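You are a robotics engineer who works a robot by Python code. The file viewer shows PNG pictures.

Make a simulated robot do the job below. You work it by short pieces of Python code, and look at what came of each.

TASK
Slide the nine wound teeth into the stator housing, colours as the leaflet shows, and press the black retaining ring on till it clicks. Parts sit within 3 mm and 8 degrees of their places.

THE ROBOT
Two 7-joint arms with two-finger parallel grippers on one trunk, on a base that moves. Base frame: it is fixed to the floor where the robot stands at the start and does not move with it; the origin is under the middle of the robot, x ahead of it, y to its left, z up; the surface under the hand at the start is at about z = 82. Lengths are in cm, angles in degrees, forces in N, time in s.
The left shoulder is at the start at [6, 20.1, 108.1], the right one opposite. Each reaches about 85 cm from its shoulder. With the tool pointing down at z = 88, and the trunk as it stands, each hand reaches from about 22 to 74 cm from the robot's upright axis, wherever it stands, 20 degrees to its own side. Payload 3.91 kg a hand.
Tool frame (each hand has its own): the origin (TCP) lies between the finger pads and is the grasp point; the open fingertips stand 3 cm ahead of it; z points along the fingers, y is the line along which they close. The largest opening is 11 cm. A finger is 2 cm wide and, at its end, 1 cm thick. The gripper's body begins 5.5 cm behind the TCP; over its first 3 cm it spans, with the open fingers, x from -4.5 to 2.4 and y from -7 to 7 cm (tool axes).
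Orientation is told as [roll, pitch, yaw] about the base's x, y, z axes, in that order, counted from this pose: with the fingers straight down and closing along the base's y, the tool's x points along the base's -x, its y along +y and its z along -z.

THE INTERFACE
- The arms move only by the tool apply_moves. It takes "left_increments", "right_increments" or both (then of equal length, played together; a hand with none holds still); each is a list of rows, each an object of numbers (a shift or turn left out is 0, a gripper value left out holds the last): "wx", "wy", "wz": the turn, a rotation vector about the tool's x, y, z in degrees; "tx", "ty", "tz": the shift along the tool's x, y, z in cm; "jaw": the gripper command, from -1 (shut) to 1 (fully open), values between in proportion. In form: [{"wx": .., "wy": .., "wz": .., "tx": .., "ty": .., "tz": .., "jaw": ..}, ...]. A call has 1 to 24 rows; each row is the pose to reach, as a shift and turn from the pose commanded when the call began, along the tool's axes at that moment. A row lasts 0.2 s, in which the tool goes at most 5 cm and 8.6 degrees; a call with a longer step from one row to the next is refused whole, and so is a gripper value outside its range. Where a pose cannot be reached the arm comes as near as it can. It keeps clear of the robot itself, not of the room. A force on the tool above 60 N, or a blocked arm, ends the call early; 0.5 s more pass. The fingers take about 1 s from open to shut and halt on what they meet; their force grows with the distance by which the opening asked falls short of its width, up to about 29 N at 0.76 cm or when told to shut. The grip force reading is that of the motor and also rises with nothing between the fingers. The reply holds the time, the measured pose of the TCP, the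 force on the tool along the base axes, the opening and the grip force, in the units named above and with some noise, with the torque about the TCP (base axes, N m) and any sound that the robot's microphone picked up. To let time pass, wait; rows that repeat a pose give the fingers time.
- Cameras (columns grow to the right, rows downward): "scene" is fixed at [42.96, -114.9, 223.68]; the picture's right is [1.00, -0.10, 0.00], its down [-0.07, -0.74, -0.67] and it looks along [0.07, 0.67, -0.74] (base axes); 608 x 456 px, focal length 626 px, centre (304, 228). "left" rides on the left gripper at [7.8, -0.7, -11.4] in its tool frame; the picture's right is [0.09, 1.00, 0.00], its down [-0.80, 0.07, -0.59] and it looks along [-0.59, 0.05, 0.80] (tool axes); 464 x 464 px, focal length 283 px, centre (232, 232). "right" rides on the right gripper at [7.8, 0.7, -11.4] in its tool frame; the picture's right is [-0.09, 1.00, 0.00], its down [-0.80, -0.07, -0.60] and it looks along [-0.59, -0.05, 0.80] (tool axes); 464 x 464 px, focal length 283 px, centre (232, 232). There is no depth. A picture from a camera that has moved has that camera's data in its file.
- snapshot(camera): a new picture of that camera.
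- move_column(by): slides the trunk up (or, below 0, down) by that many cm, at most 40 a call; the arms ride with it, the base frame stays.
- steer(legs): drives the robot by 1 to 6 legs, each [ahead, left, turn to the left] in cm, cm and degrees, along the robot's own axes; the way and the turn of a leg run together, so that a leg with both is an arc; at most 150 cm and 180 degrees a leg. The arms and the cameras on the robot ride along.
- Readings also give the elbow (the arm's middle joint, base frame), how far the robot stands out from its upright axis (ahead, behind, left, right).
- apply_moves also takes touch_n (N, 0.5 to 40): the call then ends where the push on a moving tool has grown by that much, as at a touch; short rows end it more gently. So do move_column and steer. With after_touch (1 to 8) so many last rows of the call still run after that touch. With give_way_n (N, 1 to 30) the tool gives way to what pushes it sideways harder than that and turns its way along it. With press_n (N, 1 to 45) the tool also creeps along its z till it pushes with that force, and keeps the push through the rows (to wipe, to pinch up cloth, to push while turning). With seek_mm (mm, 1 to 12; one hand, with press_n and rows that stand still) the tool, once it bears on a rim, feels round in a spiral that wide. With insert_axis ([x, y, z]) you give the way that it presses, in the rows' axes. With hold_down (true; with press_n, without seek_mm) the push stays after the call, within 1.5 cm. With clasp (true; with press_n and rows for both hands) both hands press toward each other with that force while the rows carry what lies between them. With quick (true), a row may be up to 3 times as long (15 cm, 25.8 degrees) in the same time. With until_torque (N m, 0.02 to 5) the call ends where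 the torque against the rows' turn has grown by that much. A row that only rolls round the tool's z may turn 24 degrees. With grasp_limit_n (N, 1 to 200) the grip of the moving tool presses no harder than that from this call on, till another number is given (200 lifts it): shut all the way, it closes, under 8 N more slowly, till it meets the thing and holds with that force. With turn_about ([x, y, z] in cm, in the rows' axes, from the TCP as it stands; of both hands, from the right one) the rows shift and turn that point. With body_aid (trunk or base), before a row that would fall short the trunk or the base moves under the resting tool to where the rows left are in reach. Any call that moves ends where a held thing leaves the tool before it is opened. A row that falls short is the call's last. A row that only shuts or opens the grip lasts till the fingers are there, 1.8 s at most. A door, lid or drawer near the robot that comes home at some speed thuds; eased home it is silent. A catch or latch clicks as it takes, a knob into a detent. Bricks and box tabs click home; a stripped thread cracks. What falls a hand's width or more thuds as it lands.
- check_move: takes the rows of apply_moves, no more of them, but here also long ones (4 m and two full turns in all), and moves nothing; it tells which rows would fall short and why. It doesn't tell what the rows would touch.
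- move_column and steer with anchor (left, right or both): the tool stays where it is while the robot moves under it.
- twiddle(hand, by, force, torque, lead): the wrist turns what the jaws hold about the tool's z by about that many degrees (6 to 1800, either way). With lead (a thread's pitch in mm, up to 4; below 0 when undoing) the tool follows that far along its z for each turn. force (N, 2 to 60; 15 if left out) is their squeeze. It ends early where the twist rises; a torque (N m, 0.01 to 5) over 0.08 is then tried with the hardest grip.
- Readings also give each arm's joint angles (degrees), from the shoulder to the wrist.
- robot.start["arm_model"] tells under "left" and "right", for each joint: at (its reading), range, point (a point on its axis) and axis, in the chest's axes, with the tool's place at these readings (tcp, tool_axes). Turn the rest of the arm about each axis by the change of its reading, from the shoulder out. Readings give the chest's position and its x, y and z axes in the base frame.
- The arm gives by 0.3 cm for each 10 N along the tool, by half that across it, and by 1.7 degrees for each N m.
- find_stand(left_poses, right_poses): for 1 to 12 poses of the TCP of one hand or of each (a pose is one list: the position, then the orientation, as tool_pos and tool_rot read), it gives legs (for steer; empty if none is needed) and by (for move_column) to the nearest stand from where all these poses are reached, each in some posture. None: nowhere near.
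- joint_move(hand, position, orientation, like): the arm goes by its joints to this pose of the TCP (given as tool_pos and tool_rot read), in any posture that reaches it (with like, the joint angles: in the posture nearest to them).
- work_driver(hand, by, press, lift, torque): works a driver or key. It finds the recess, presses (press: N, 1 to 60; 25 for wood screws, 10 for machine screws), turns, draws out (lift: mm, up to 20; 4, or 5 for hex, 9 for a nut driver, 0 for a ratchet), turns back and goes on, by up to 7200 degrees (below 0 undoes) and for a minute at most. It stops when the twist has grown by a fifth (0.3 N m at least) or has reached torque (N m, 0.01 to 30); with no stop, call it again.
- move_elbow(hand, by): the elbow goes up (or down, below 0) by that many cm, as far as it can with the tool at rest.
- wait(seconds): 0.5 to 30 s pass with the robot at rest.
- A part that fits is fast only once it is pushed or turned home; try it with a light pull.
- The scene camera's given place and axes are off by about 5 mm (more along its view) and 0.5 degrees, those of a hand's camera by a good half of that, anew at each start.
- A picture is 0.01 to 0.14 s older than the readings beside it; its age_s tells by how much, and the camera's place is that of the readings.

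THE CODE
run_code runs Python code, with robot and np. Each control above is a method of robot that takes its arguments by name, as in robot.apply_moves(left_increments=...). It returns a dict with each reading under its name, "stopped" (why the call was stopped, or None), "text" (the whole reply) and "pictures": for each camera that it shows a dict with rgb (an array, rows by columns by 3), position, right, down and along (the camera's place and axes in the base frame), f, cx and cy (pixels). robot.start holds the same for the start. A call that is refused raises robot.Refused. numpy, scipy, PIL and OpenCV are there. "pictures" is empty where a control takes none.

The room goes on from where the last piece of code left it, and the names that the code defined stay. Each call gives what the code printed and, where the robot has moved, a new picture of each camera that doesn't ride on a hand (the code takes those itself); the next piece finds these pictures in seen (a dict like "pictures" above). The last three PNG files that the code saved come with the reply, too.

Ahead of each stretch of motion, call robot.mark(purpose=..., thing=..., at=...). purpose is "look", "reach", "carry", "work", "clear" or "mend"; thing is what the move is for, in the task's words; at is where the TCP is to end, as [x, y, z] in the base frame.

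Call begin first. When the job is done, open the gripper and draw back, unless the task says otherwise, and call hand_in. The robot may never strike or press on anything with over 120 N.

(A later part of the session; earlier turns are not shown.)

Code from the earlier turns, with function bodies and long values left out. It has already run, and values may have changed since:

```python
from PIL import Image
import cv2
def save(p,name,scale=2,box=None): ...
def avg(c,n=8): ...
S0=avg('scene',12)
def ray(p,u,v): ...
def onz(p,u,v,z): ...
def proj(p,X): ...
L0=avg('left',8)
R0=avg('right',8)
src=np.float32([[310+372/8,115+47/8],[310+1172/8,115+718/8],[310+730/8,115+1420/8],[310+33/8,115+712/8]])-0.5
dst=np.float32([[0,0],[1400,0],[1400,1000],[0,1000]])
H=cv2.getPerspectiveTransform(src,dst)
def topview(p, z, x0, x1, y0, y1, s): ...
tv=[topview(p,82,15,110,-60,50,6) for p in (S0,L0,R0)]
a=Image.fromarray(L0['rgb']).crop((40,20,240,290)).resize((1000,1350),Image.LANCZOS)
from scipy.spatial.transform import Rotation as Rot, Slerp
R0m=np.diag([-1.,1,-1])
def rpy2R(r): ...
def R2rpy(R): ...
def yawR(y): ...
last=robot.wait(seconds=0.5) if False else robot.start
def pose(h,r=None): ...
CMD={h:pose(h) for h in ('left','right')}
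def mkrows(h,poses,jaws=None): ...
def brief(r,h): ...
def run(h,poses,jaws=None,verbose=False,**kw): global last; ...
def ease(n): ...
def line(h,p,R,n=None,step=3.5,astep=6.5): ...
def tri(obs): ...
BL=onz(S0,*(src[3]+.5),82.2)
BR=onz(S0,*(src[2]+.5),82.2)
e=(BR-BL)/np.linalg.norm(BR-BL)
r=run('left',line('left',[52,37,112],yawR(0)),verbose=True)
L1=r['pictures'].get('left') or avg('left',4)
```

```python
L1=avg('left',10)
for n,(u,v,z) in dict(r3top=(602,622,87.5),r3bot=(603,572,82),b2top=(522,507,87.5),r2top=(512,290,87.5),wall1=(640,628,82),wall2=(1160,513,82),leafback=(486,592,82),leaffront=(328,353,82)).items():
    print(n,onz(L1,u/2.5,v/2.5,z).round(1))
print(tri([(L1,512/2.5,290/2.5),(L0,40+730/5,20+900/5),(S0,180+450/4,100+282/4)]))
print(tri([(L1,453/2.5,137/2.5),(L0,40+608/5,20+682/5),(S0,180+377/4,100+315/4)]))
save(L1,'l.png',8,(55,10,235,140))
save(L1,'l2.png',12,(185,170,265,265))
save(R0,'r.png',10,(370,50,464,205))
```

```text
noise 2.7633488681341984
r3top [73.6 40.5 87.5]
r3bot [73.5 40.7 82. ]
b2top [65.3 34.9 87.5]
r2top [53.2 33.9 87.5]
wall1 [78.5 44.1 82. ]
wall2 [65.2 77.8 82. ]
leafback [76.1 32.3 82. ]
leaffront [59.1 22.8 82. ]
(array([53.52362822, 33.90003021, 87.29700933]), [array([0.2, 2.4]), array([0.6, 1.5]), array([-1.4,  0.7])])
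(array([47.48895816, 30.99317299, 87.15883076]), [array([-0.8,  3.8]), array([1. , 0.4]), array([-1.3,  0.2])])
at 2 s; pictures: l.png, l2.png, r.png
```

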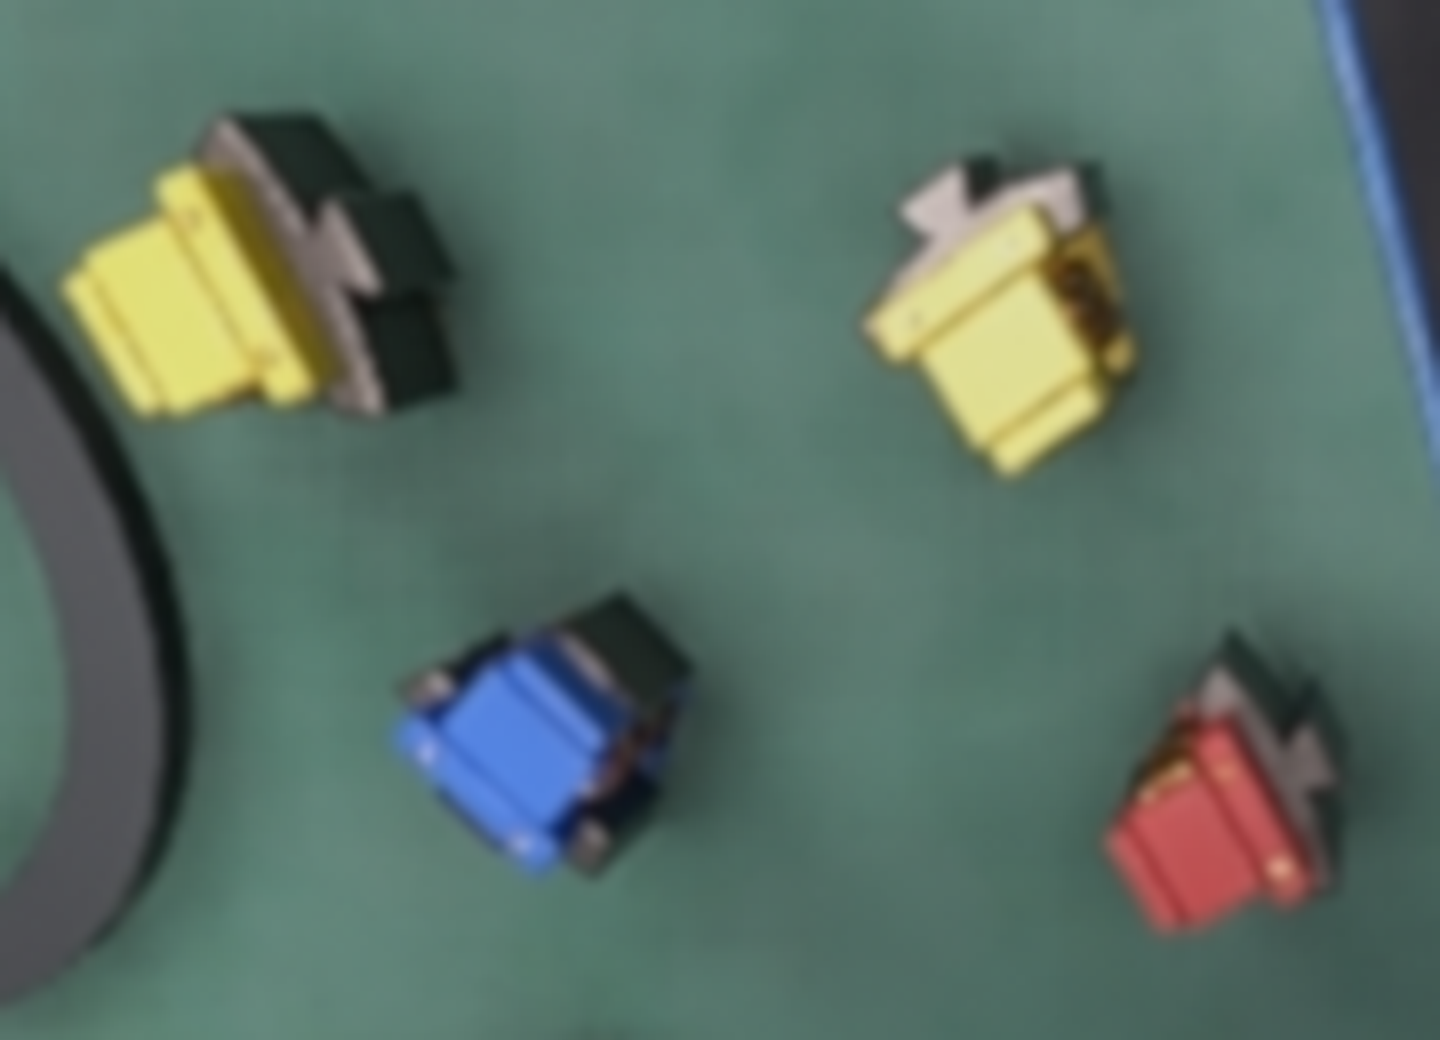

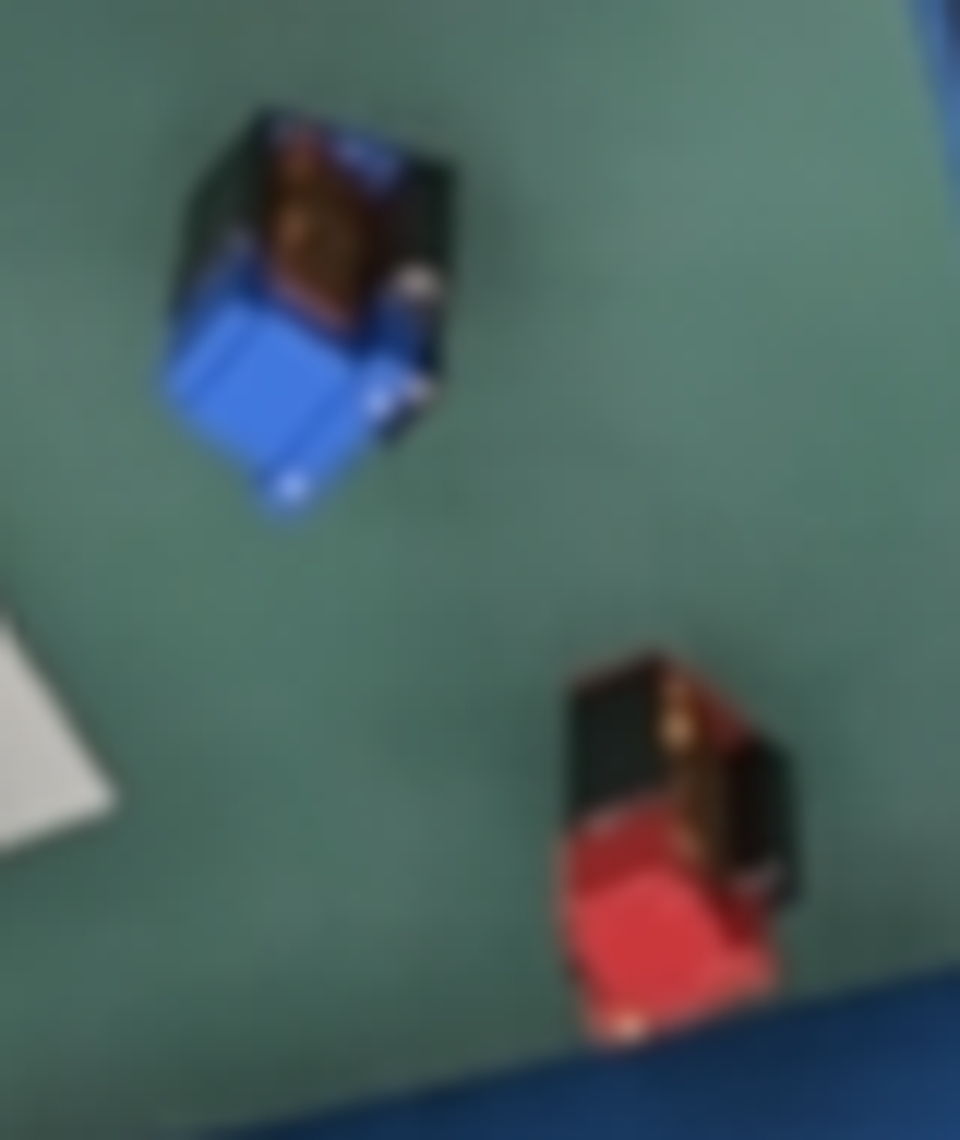

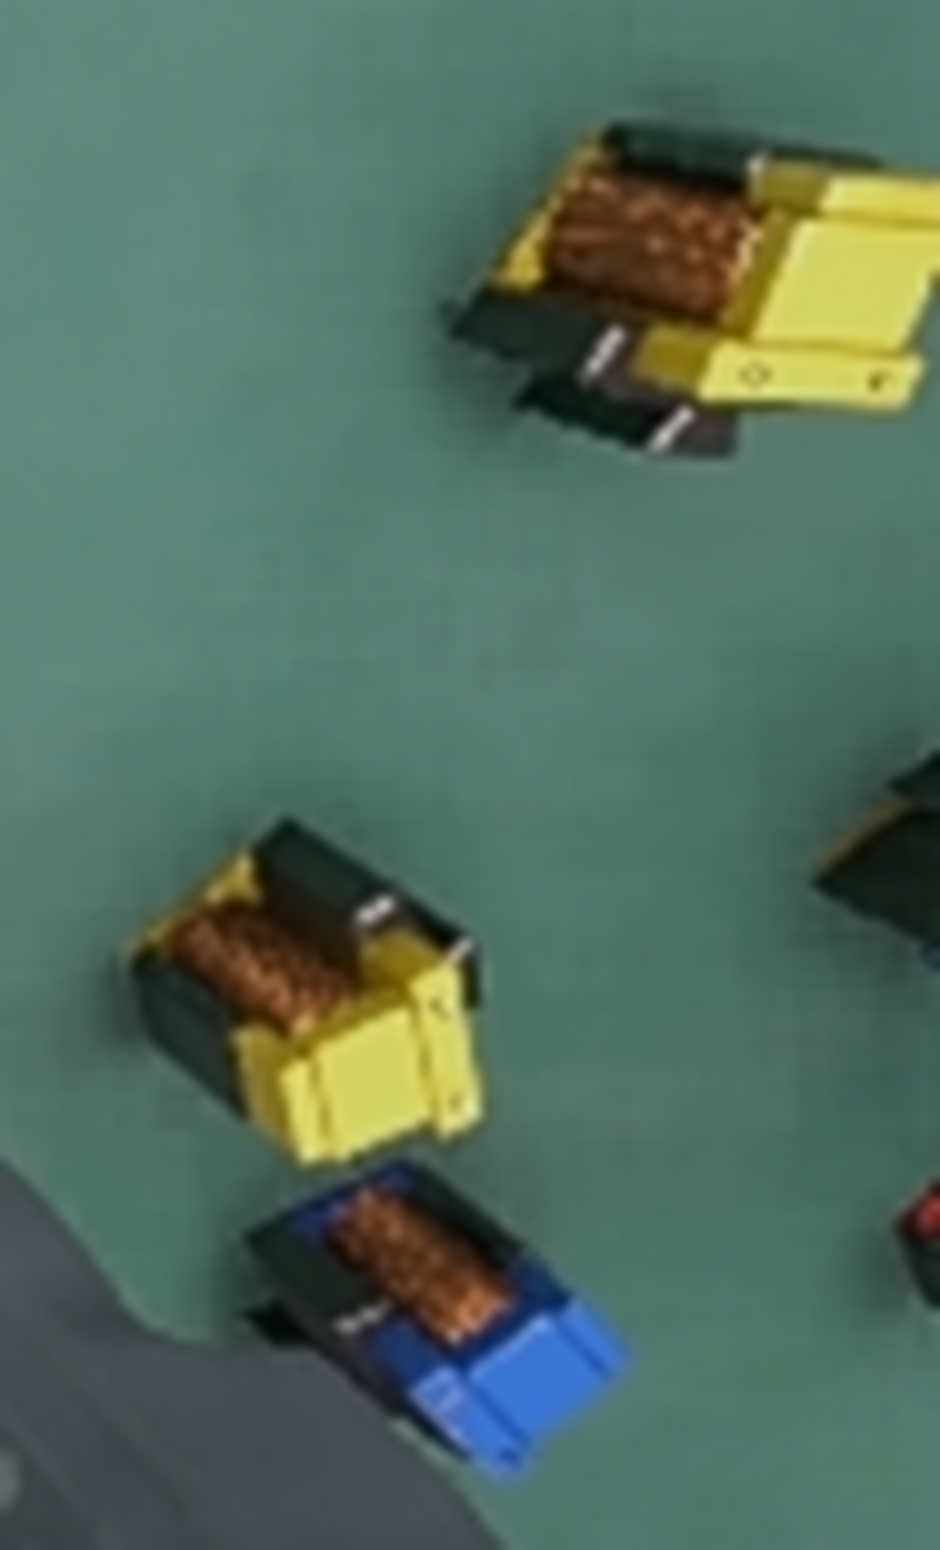

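```python
def grid(img,x0,x1,y0,y1,s,step=1,col=(255,255,255)):
    img=np.ascontiguousarray(img)
    ov=img.copy()
    for x in np.arange(np.ceil(x0/step)*step,x1,step):
        v=int(round((x1-x)*s)); cv2.line(ov,(0,v),(img.shape[1],v),col,1); cv2.putText(img,'%g'%x,(2,v-2),0,0.4,(255,255,0),1)
    for y in np.arange(np.ceil(y0/step)*step,y1,step):
        u=int(round((y1-y)*s)); cv2.line(ov,(u,0),(u,img.shape[0]),col,1); cv2.putText(img,'%g'%y,(u+2,12),0,0.4,(255,255,0),1)
    return cv2.addWeighted(img,0.8,ov,0.2,0)
def tvg(p,z,cx,cy,r,s,step=1):
    return grid(topview(p,z,cx-r,cx+r,cy-r,cy+r,s),cx-r,cx+r,cy-r,cy+r,s,step)
Image.fromarray(np.vstack([np.hstack([tvg(L1,87.3,47.5,31,3.5,90),tvg(L0,87.3,39.5,23,3.5,90)]),np.hstack([tvg(L1,87.3,65.3,35,3.5,90),tvg(L1,87.3,73.6,40.5,3.5,90)])])).save('a.png')
Image.fromarray(np.hstack([tvg(R0,83,53,10,9,40),tvg(S0,87,64,-29.5,9,40)])).save('b.png')
for z in (80,84,88,92):
    print(z,[onz(S0,u/2.5,v/2.5,z).round(1) for u,v in [(446,606),(440,690),(410,790),(380,815),(130,828),(425,530),(440,560)]])
L=[robot.snapshot(camera='left')['pictures']['left'] for i in range(5)]
for l in L: print(l['position'],l['along'],l['right'], l['rgb'].mean())
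for sp in ([[64,-30,90,0,0,21],[68,-29,90,0,0,111],[65.3,35,90,0,0,50],[73.6,40.5,89,0,-20,21],[31,22.6,90,0,0,0]],):
    print(robot.find_stand(left_poses=sp))
```

```text
80 [array([17.3, 13.4, 80. ]), array([17. ,  0.4, 80. ]), array([ 14.3, -13.3,  80. ]), array([ 11.2, -16.3,  80. ]), array([-15.5, -15.3,  80. ]), array([14.1, 26.6, 80. ]), array([16.2, 21.2, 80. ])]
84 [array([18. ,  9.8, 84. ]), array([17.8, -2.8, 84. ]), array([ 15.1, -16.1,  84. ]), array([ 12.1, -19. ,  84. ]), array([-13.9, -18.1,  84. ]), array([14.9, 22.6, 84. ]), array([17. , 17.4, 84. ])]
88 [array([18.7,  6.3, 88. ]), array([18.5, -6. , 88. ]), array([ 15.9, -19. ,  88. ]), array([ 13. , -21.8,  88. ]), array([-12.3, -20.8,  88. ]), array([15.7, 18.7, 88. ]), array([17.7, 13.6, 88. ])]
92 [array([19.4,  2.7, 92. ]), array([19.2, -9.2, 92. ]), array([ 16.7, -21.8,  92. ]), array([ 13.9, -24.5,  92. ]), array([-10.7, -23.6,  92. ]), array([16.6, 14.8, 92. ]), array([18.5,  9.8, 92. ])]
[ 43.9   36.43 123.48] [ 0.5908  0.0514 -0.8052] [-0.0887  0.996  -0.0016] 85.32566482114547
[ 43.9   36.43 123.48] [ 0.5908  0.0514 -0.8052] [-0.0887  0.996  -0.0016] 78.61774332391994
[ 43.9   36.43 123.48] [ 0.5908  0.0514 -0.8052] [-0.0887  0.996  -0.0016] 79.68016281460562
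[ 43.9   36.43 123.48] [ 0.5908  0.0514 -0.8052] [-0.0887  0.996  -0.0016] 85.09082689258818
[ 43.9   36.43 123.48] [ 0.5908  0.0514 -0.8052] [-0.0887  0.996  -0.0016] 90.00321727606024
{'stopped': None, 'text': 'legs: [[22.5, -15.0, 0.0], [0.0, 0.0, -30.0]]\nby: -20.0', 'legs': [[22.5, -15.0, 0.0], [0.0, 0.0, -30.0]], 'by': -20.0, 'pictures': {}}
at 2 s; pictures: scene, a.png, b.png
```

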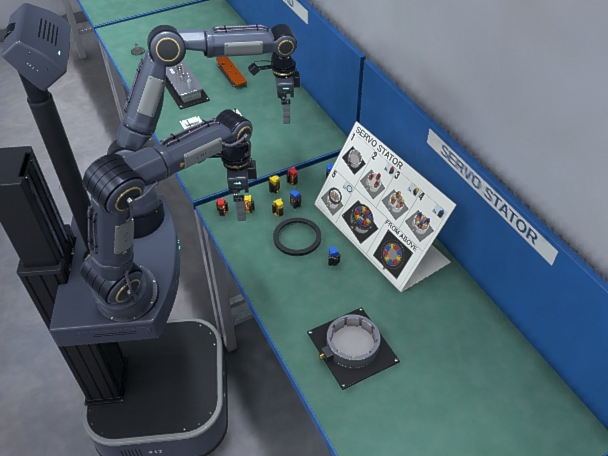

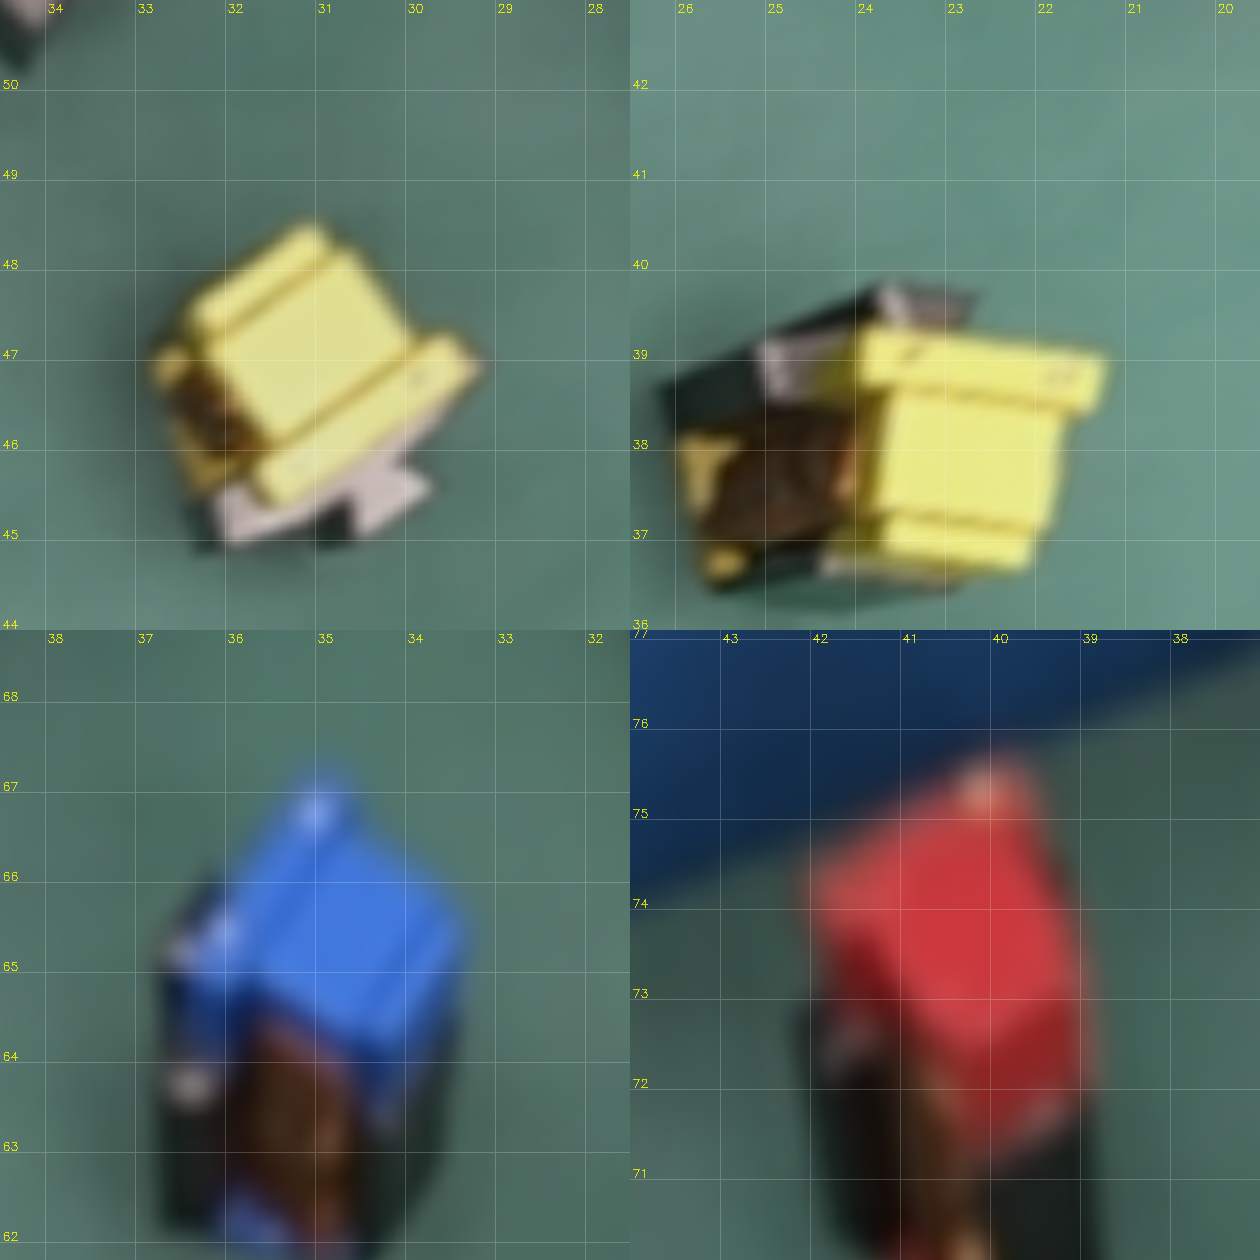

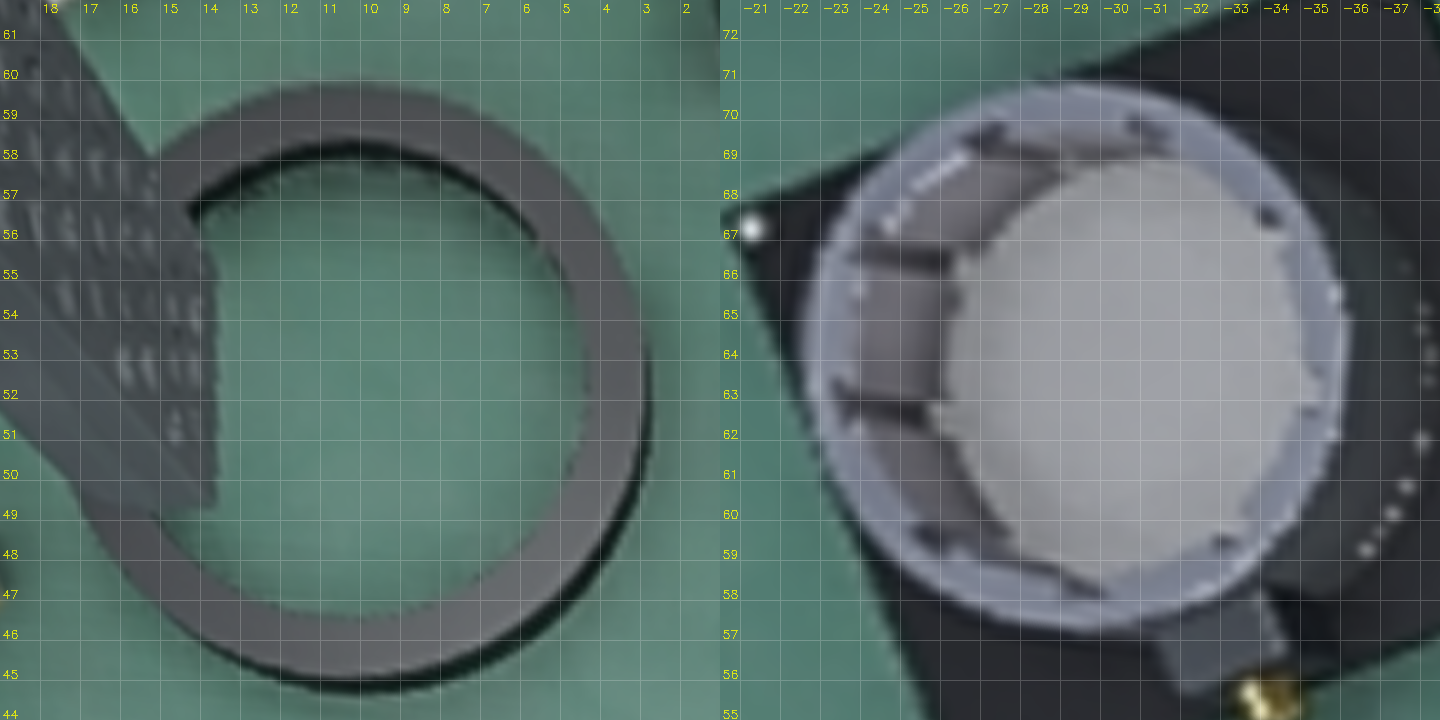

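```python
from scipy.optimize import least_squares
AM=robot.start['arm_model']
def fk(h,q,chest=(0.25,0.12,108.16),hd=0):
    m=AM[h]; R=np.eye(3); t=np.zeros(3); pts=[]
    for i in range(7):
        a=np.array(m['axis'][i]); a/=np.linalg.norm(a); p=np.array(m['point'][i])
        pts.append(R@p+t)
        Ri=Rot.from_rotvec(a*np.radians(q[i]-m['at'][i])).as_matrix()
        t=t+R@(p-Ri@p); R=R@Ri
    C=Rot.from_euler('z',hd,degrees=True).as_matrix()
    return C@(R@np.array(m['tcp'])+t)+chest, C@R@np.array(m['tool_axes']).T, np.array(pts)@C.T+chest
def ik(h,p,R,q0,chest,hd=0):
    lo,hi=np.array(AM[h]['range']).T
    def f(q):
        pp,RR,_=fk(h,q,chest,hd)
        return np.r_[pp-p,Rot.from_matrix(RR@R.T).as_rotvec(degrees=True)*.5,0.002*(q[2]-0),0.002*(q[4])]
    s=least_squares(f,np.clip(q0,lo+1,hi-1),bounds=(lo,hi))
    return s.x.round(0),np.abs(s.fun[:6]).max().round(2)
q0=np.array(last['left_joint angles'])
for ch in [(14,-17,108.2),(12,-17,108.2)]:
  print(ch)
  for n,p,r in [('r1',[30.8,22.6,89],[0,0,60]),('b2',[65.3,34.9,89],[0,0,-34]),('b2up',[65.3,34.9,100],[0,0,-34]),('r3',[73,40.2,89],[0,-20,25]),('hf',[68,-30,90],[0,0,-68]),('hfup',[68,-30,98],[0,0,-68]),('ring',[70,-32,92],[0,0,0])]:
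    print(n,ik('left',np.array(p),rpy2R(r),q0,np.array(ch)))
for z in (24,28,32):
    print(z,[onz(S0,u/2.5,v/2.5,z)[:2].round(1) for u,v in [(480,800),(535,815),(555,860),(556,1000),(535,1075),(470,1105),(300,1112),(215,1060)]])
print('leg',[onz(S0,u/2.5,v/2.5,0)[:2].round(1) for u,v in [(570,880),(592,874)]])
Image.fromarray(np.hstack([tvg(L1,87.3,53.3,34,3.5,90),tvg(L0,87.3,53.3,34,3.5,90)])).save('a.png')
S1=avg('scene',8)
save(S1,'s.png',8,(210,30,320,230))
```

```text
(14, -17, 108.2)
r1 (array([ 50.,   6.,  -9., 140., -29.,  19.,  28.]), np.float64(0.0))
b2 (array([ 28.,  48., -10.,  63., -11.,  59., -63.]), np.float64(0.0))
b2up (array([ 25.,  39.,  -9.,  58., -12.,  73., -63.]), np.float64(0.0))
r3 (array([31., 53., -9., 54., -8., 42., -8.]), np.float64(0.0))
hf (array([-37.,  75.,  -9.,  52.,  -8.,  65., -30.]), np.float64(0.0))
hfup (array([-39.,  69.,  -8.,  48.,  -9.,  75., -30.]), np.float64(0.0))
ring (array([-37.,  79.,  -8.,  39.,  -8.,  74.,  38.]), np.float64(0.0))
(12, -17, 108.2)
r1 (array([ 44.,   8., -10., 138., -30.,  21.,  32.]), np.float64(0.0))
b2 (array([ 27.,  51., -10.,  57., -11.,  62., -63.]), np.float64(0.0))
b2up (array([ 25.,  43.,  -9.,  52., -12.,  76., -62.]), np.float64(0.0))
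r3 (array([30., 56., -9., 47., -8., 46., -7.]), np.float64(0.0))
hf (array([-36.,  78.,  -9.,  45.,  -8.,  69., -31.]), np.float64(0.0))
hfup (array([-37.,  72.,  -8.,  41.,  -9.,  79., -31.]), np.float64(0.0))
ring (array([-35.,  84.,  -8.,  29.,  -8.,  79.,  36.]), np.float64(0.0))
24 [array([13.8, 23.4]), array([22.1, 19.9]), array([25.1, 11.7]), array([ 25. , -10.8]), array([ 22.1, -21.4]), array([ 13.5, -24.7]), array([ -8.6, -23.5]), array([-20.7, -15. ])]
28 [array([14.4, 20.6]), array([22.6, 17.2]), array([25.4,  9.1]), array([ 25.3, -12.9]), array([ 22.5, -23.3]), array([ 14.1, -26.5]), array([ -7.6, -25.3]), array([-19.4, -17. ])]
32 [array([15. , 17.9]), array([23. , 14.5]), array([25.8,  6.6]), array([ 25.7, -15. ]), array([ 22.9, -25.1]), array([ 14.7, -28.3]), array([ -6.6, -27.1]), array([-18.1, -19. ])]
leg [array([25.3, 22.8]), array([28.9, 23.6])]
noise 1.0847805261923067
at 2 s; pictures: a.png, s.png
```

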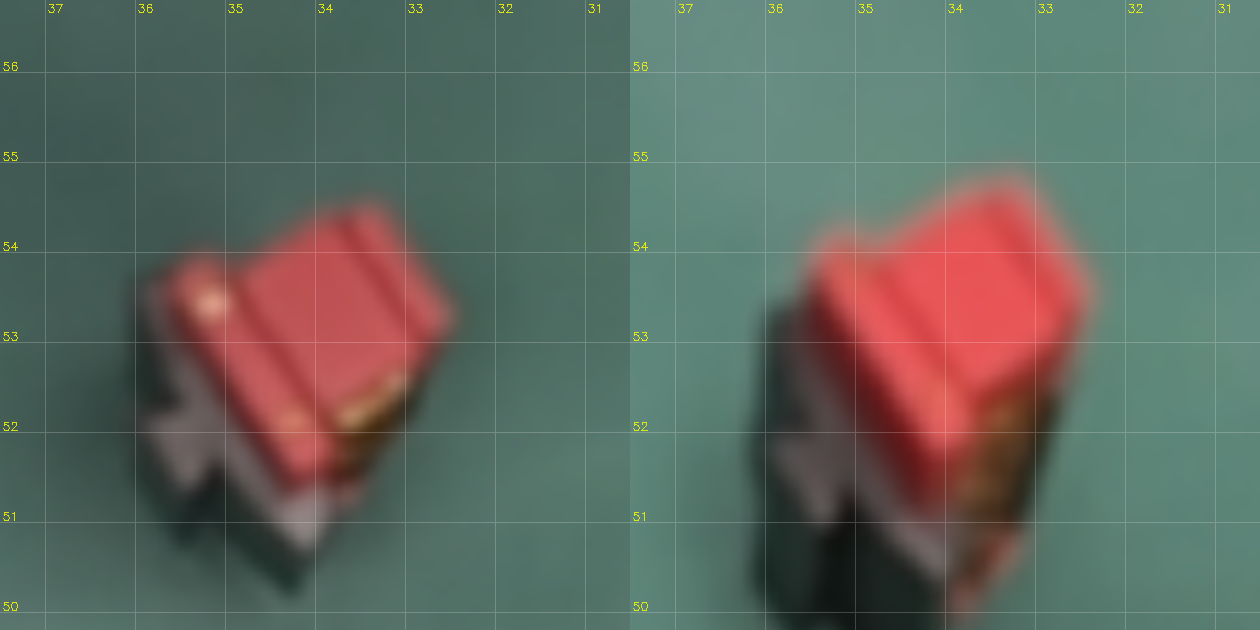

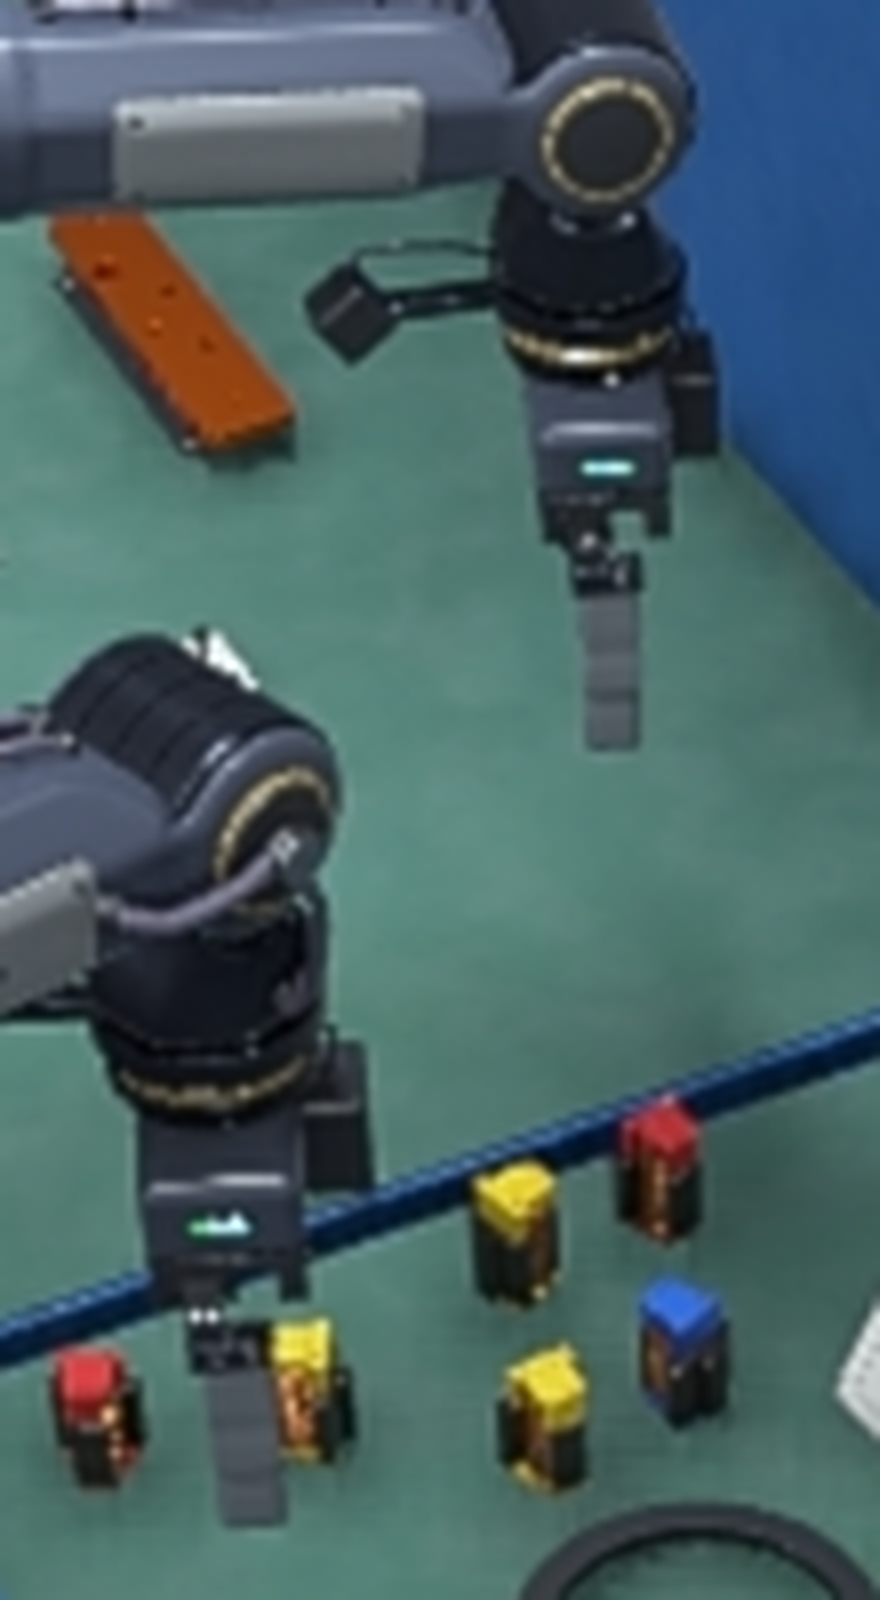

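```python
def jawv(o): return 2*o/11-1
def run2(lp,rp,lj=None,rj=None,**kw):
    global last
    r=robot.apply_moves(left_increments=mkrows('left',lp,lj),right_increments=mkrows('right',rp,rj),**kw)
    last=r
    for h,ps in (('left',lp),('right',rp)):
        CMD[h]=pose(h,r) if r['stopped'] else (np.array(ps[-1][0],float),ps[-1][1])
        brief(r,h)
    return r
def avg(c,n=6):
    L=[robot.snapshot(camera=c)['pictures'][c] for i in range(n+1)][1:]
    p=dict(L[-1]); 
    ms=[l['rgb'].mean() for l in L]
    p['f32']=np.mean([l['rgb'].astype(np.float32) for l in L],0)
    p['rgb']=p['f32'].round().clip(0,255).astype(np.uint8)
    p['tool']={h:pose(h) for h in ('left','right')}
    p['cam']=c
    return p
n=12
lp=line('left',[53.2,33.9,96.5],yawR(32),n=n)
rp=line('right',[33.6,-28.9,102.6],rpy2R([0,-28,45]),n=n)
print(robot.check_move(left_increments=mkrows('left',lp),right_increments=mkrows('right',rp))['text'])
robot.mark(purpose='reach',thing='red wound tooth',at=[53.2,33.9,96.5])
r=run2(lp,rp,lj=[jawv(4.6)]*n)
L2=avg('left',8); R1=avg('right',6)
save(L2,'l.png',2.5); save(R1,'r.png',2)
```

```text
every row is in reach
t 5.4 stop None pos [52.92, 33.86, 96.66] rot [0.2, 0.1, 32.0] F [-1.2, 0.2, -0.2] T [-0.02, 0.0, 0.05] open 4.65 grip 0.0 q [5.1, 36.6, -10.3, 80.4, -15.7, 59.8, 26.3]
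t 5.4 stop None pos [33.58, -29.13, 102.58] rot [-0.3, -27.9, 44.6] F [-0.7, 0.1, -0.5] T [0.01, 0.0, 0.01] open 11.01 grip 0.0 q [-19.8, -8.8, -42.4, 127.7, 3.0, 40.8, -73.4]
at 5 s; pictures: scene, l.png, r.png
```

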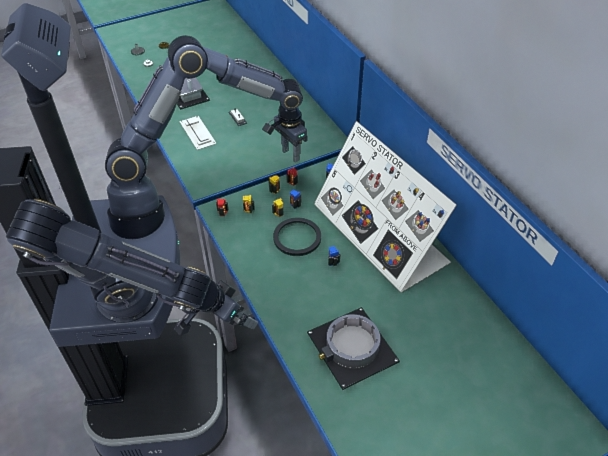

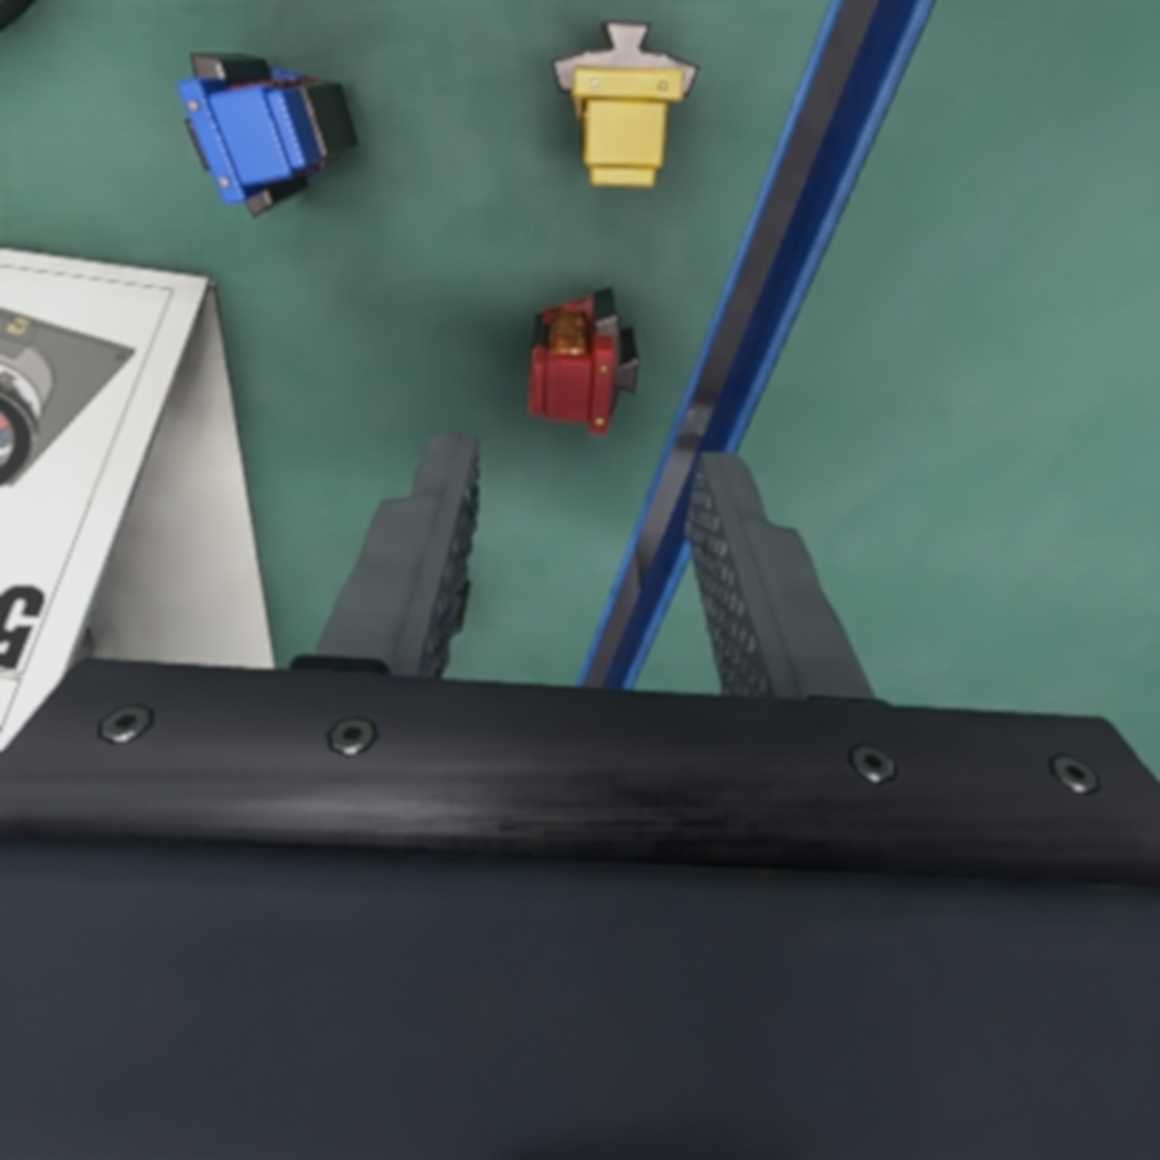

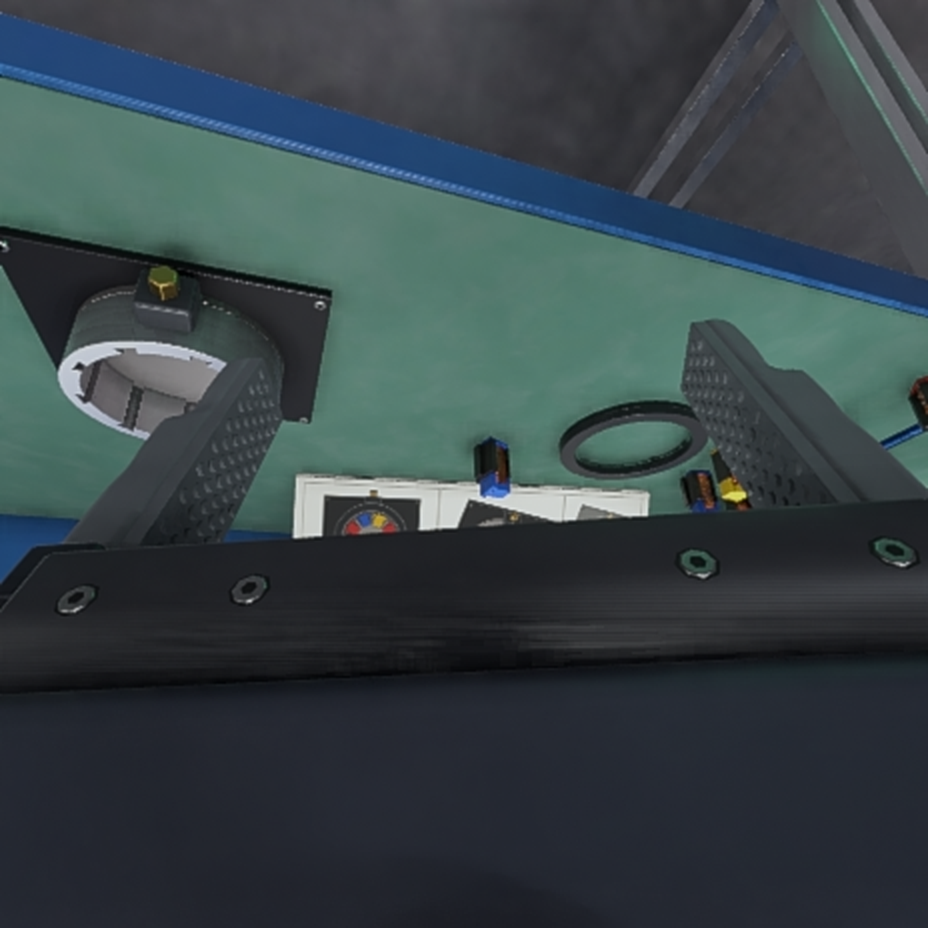

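```python
def crop(p,box,s,gam=1.0,gridstep=10):
    img=p['f32'] if 'f32' in p else p['rgb'].astype(np.float32)
    x0,y0,x1,y1=box
    M=np.array([[s,0,-x0*s+(s-1)/2],[0,s,-y0*s+(s-1)/2]],float)
    o=cv2.warpAffine(img,M,(int((x1-x0)*s),int((y1-y0)*s)),flags=cv2.INTER_CUBIC)
    o=(255*(np.clip(o,0,255)/255)**gam).astype(np.uint8)
    if gridstep:
        for u in range(int(np.ceil(x0/gridstep))*gridstep,int(x1),gridstep):
            cv2.line(o,(int((u-x0)*s),0),(int((u-x0)*s),8),(255,255,255),1); cv2.putText(o,str(u),(int((u-x0)*s)+2,18),0,0.4,(255,255,255),1)
        for v in range(int(np.ceil(y0/gridstep))*gridstep,int(y1),gridstep):
            cv2.line(o,(0,int((v-y0)*s)),(8,int((v-y0)*s)),(255,255,255),1); cv2.putText(o,str(v),(10,int((v-y0)*s)+4),0,0.4,(255,255,255),1)
    return o
def sv(a,n): Image.fromarray(a).save(n)
sv(np.hstack([crop(L2,(210,0,290,90),10,0.7),crop(L2,(65,10,150,100),10,0.7)]),'a.png')
sv(np.hstack([crop(L2,(200,105,265,185),12,0.6),crop(R1,(230,210,270,290),12,0.6)]),'b.png')
sv(crop(R1,(0,105,175,225),8,0.7),'c.png')
import scipy,sys,os
print(os.cpu_count(),sys.version)
try:
    import numba; print('numba')
except Exception as e: print(e)
print(L2['position'],L2['along'],L2['right'],L2['down'])
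for p in (L0,L1,L2):
    Rc=np.array([p['right'],p['down'],p['along']]).T
    print(np.linalg.det(Rc))
```

```text
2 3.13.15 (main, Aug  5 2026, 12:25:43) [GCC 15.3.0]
No module named 'numba'
[ 46.78  29.1  107.99] [ 0.4728  0.3588 -0.8047] [-0.6018  0.7986  0.0025] [0.6435 0.4832 0.5936]
1.000006783478
0.9999864240099998
0.9998431296539998
at 5 s; pictures: a.png, b.png, c.png
```

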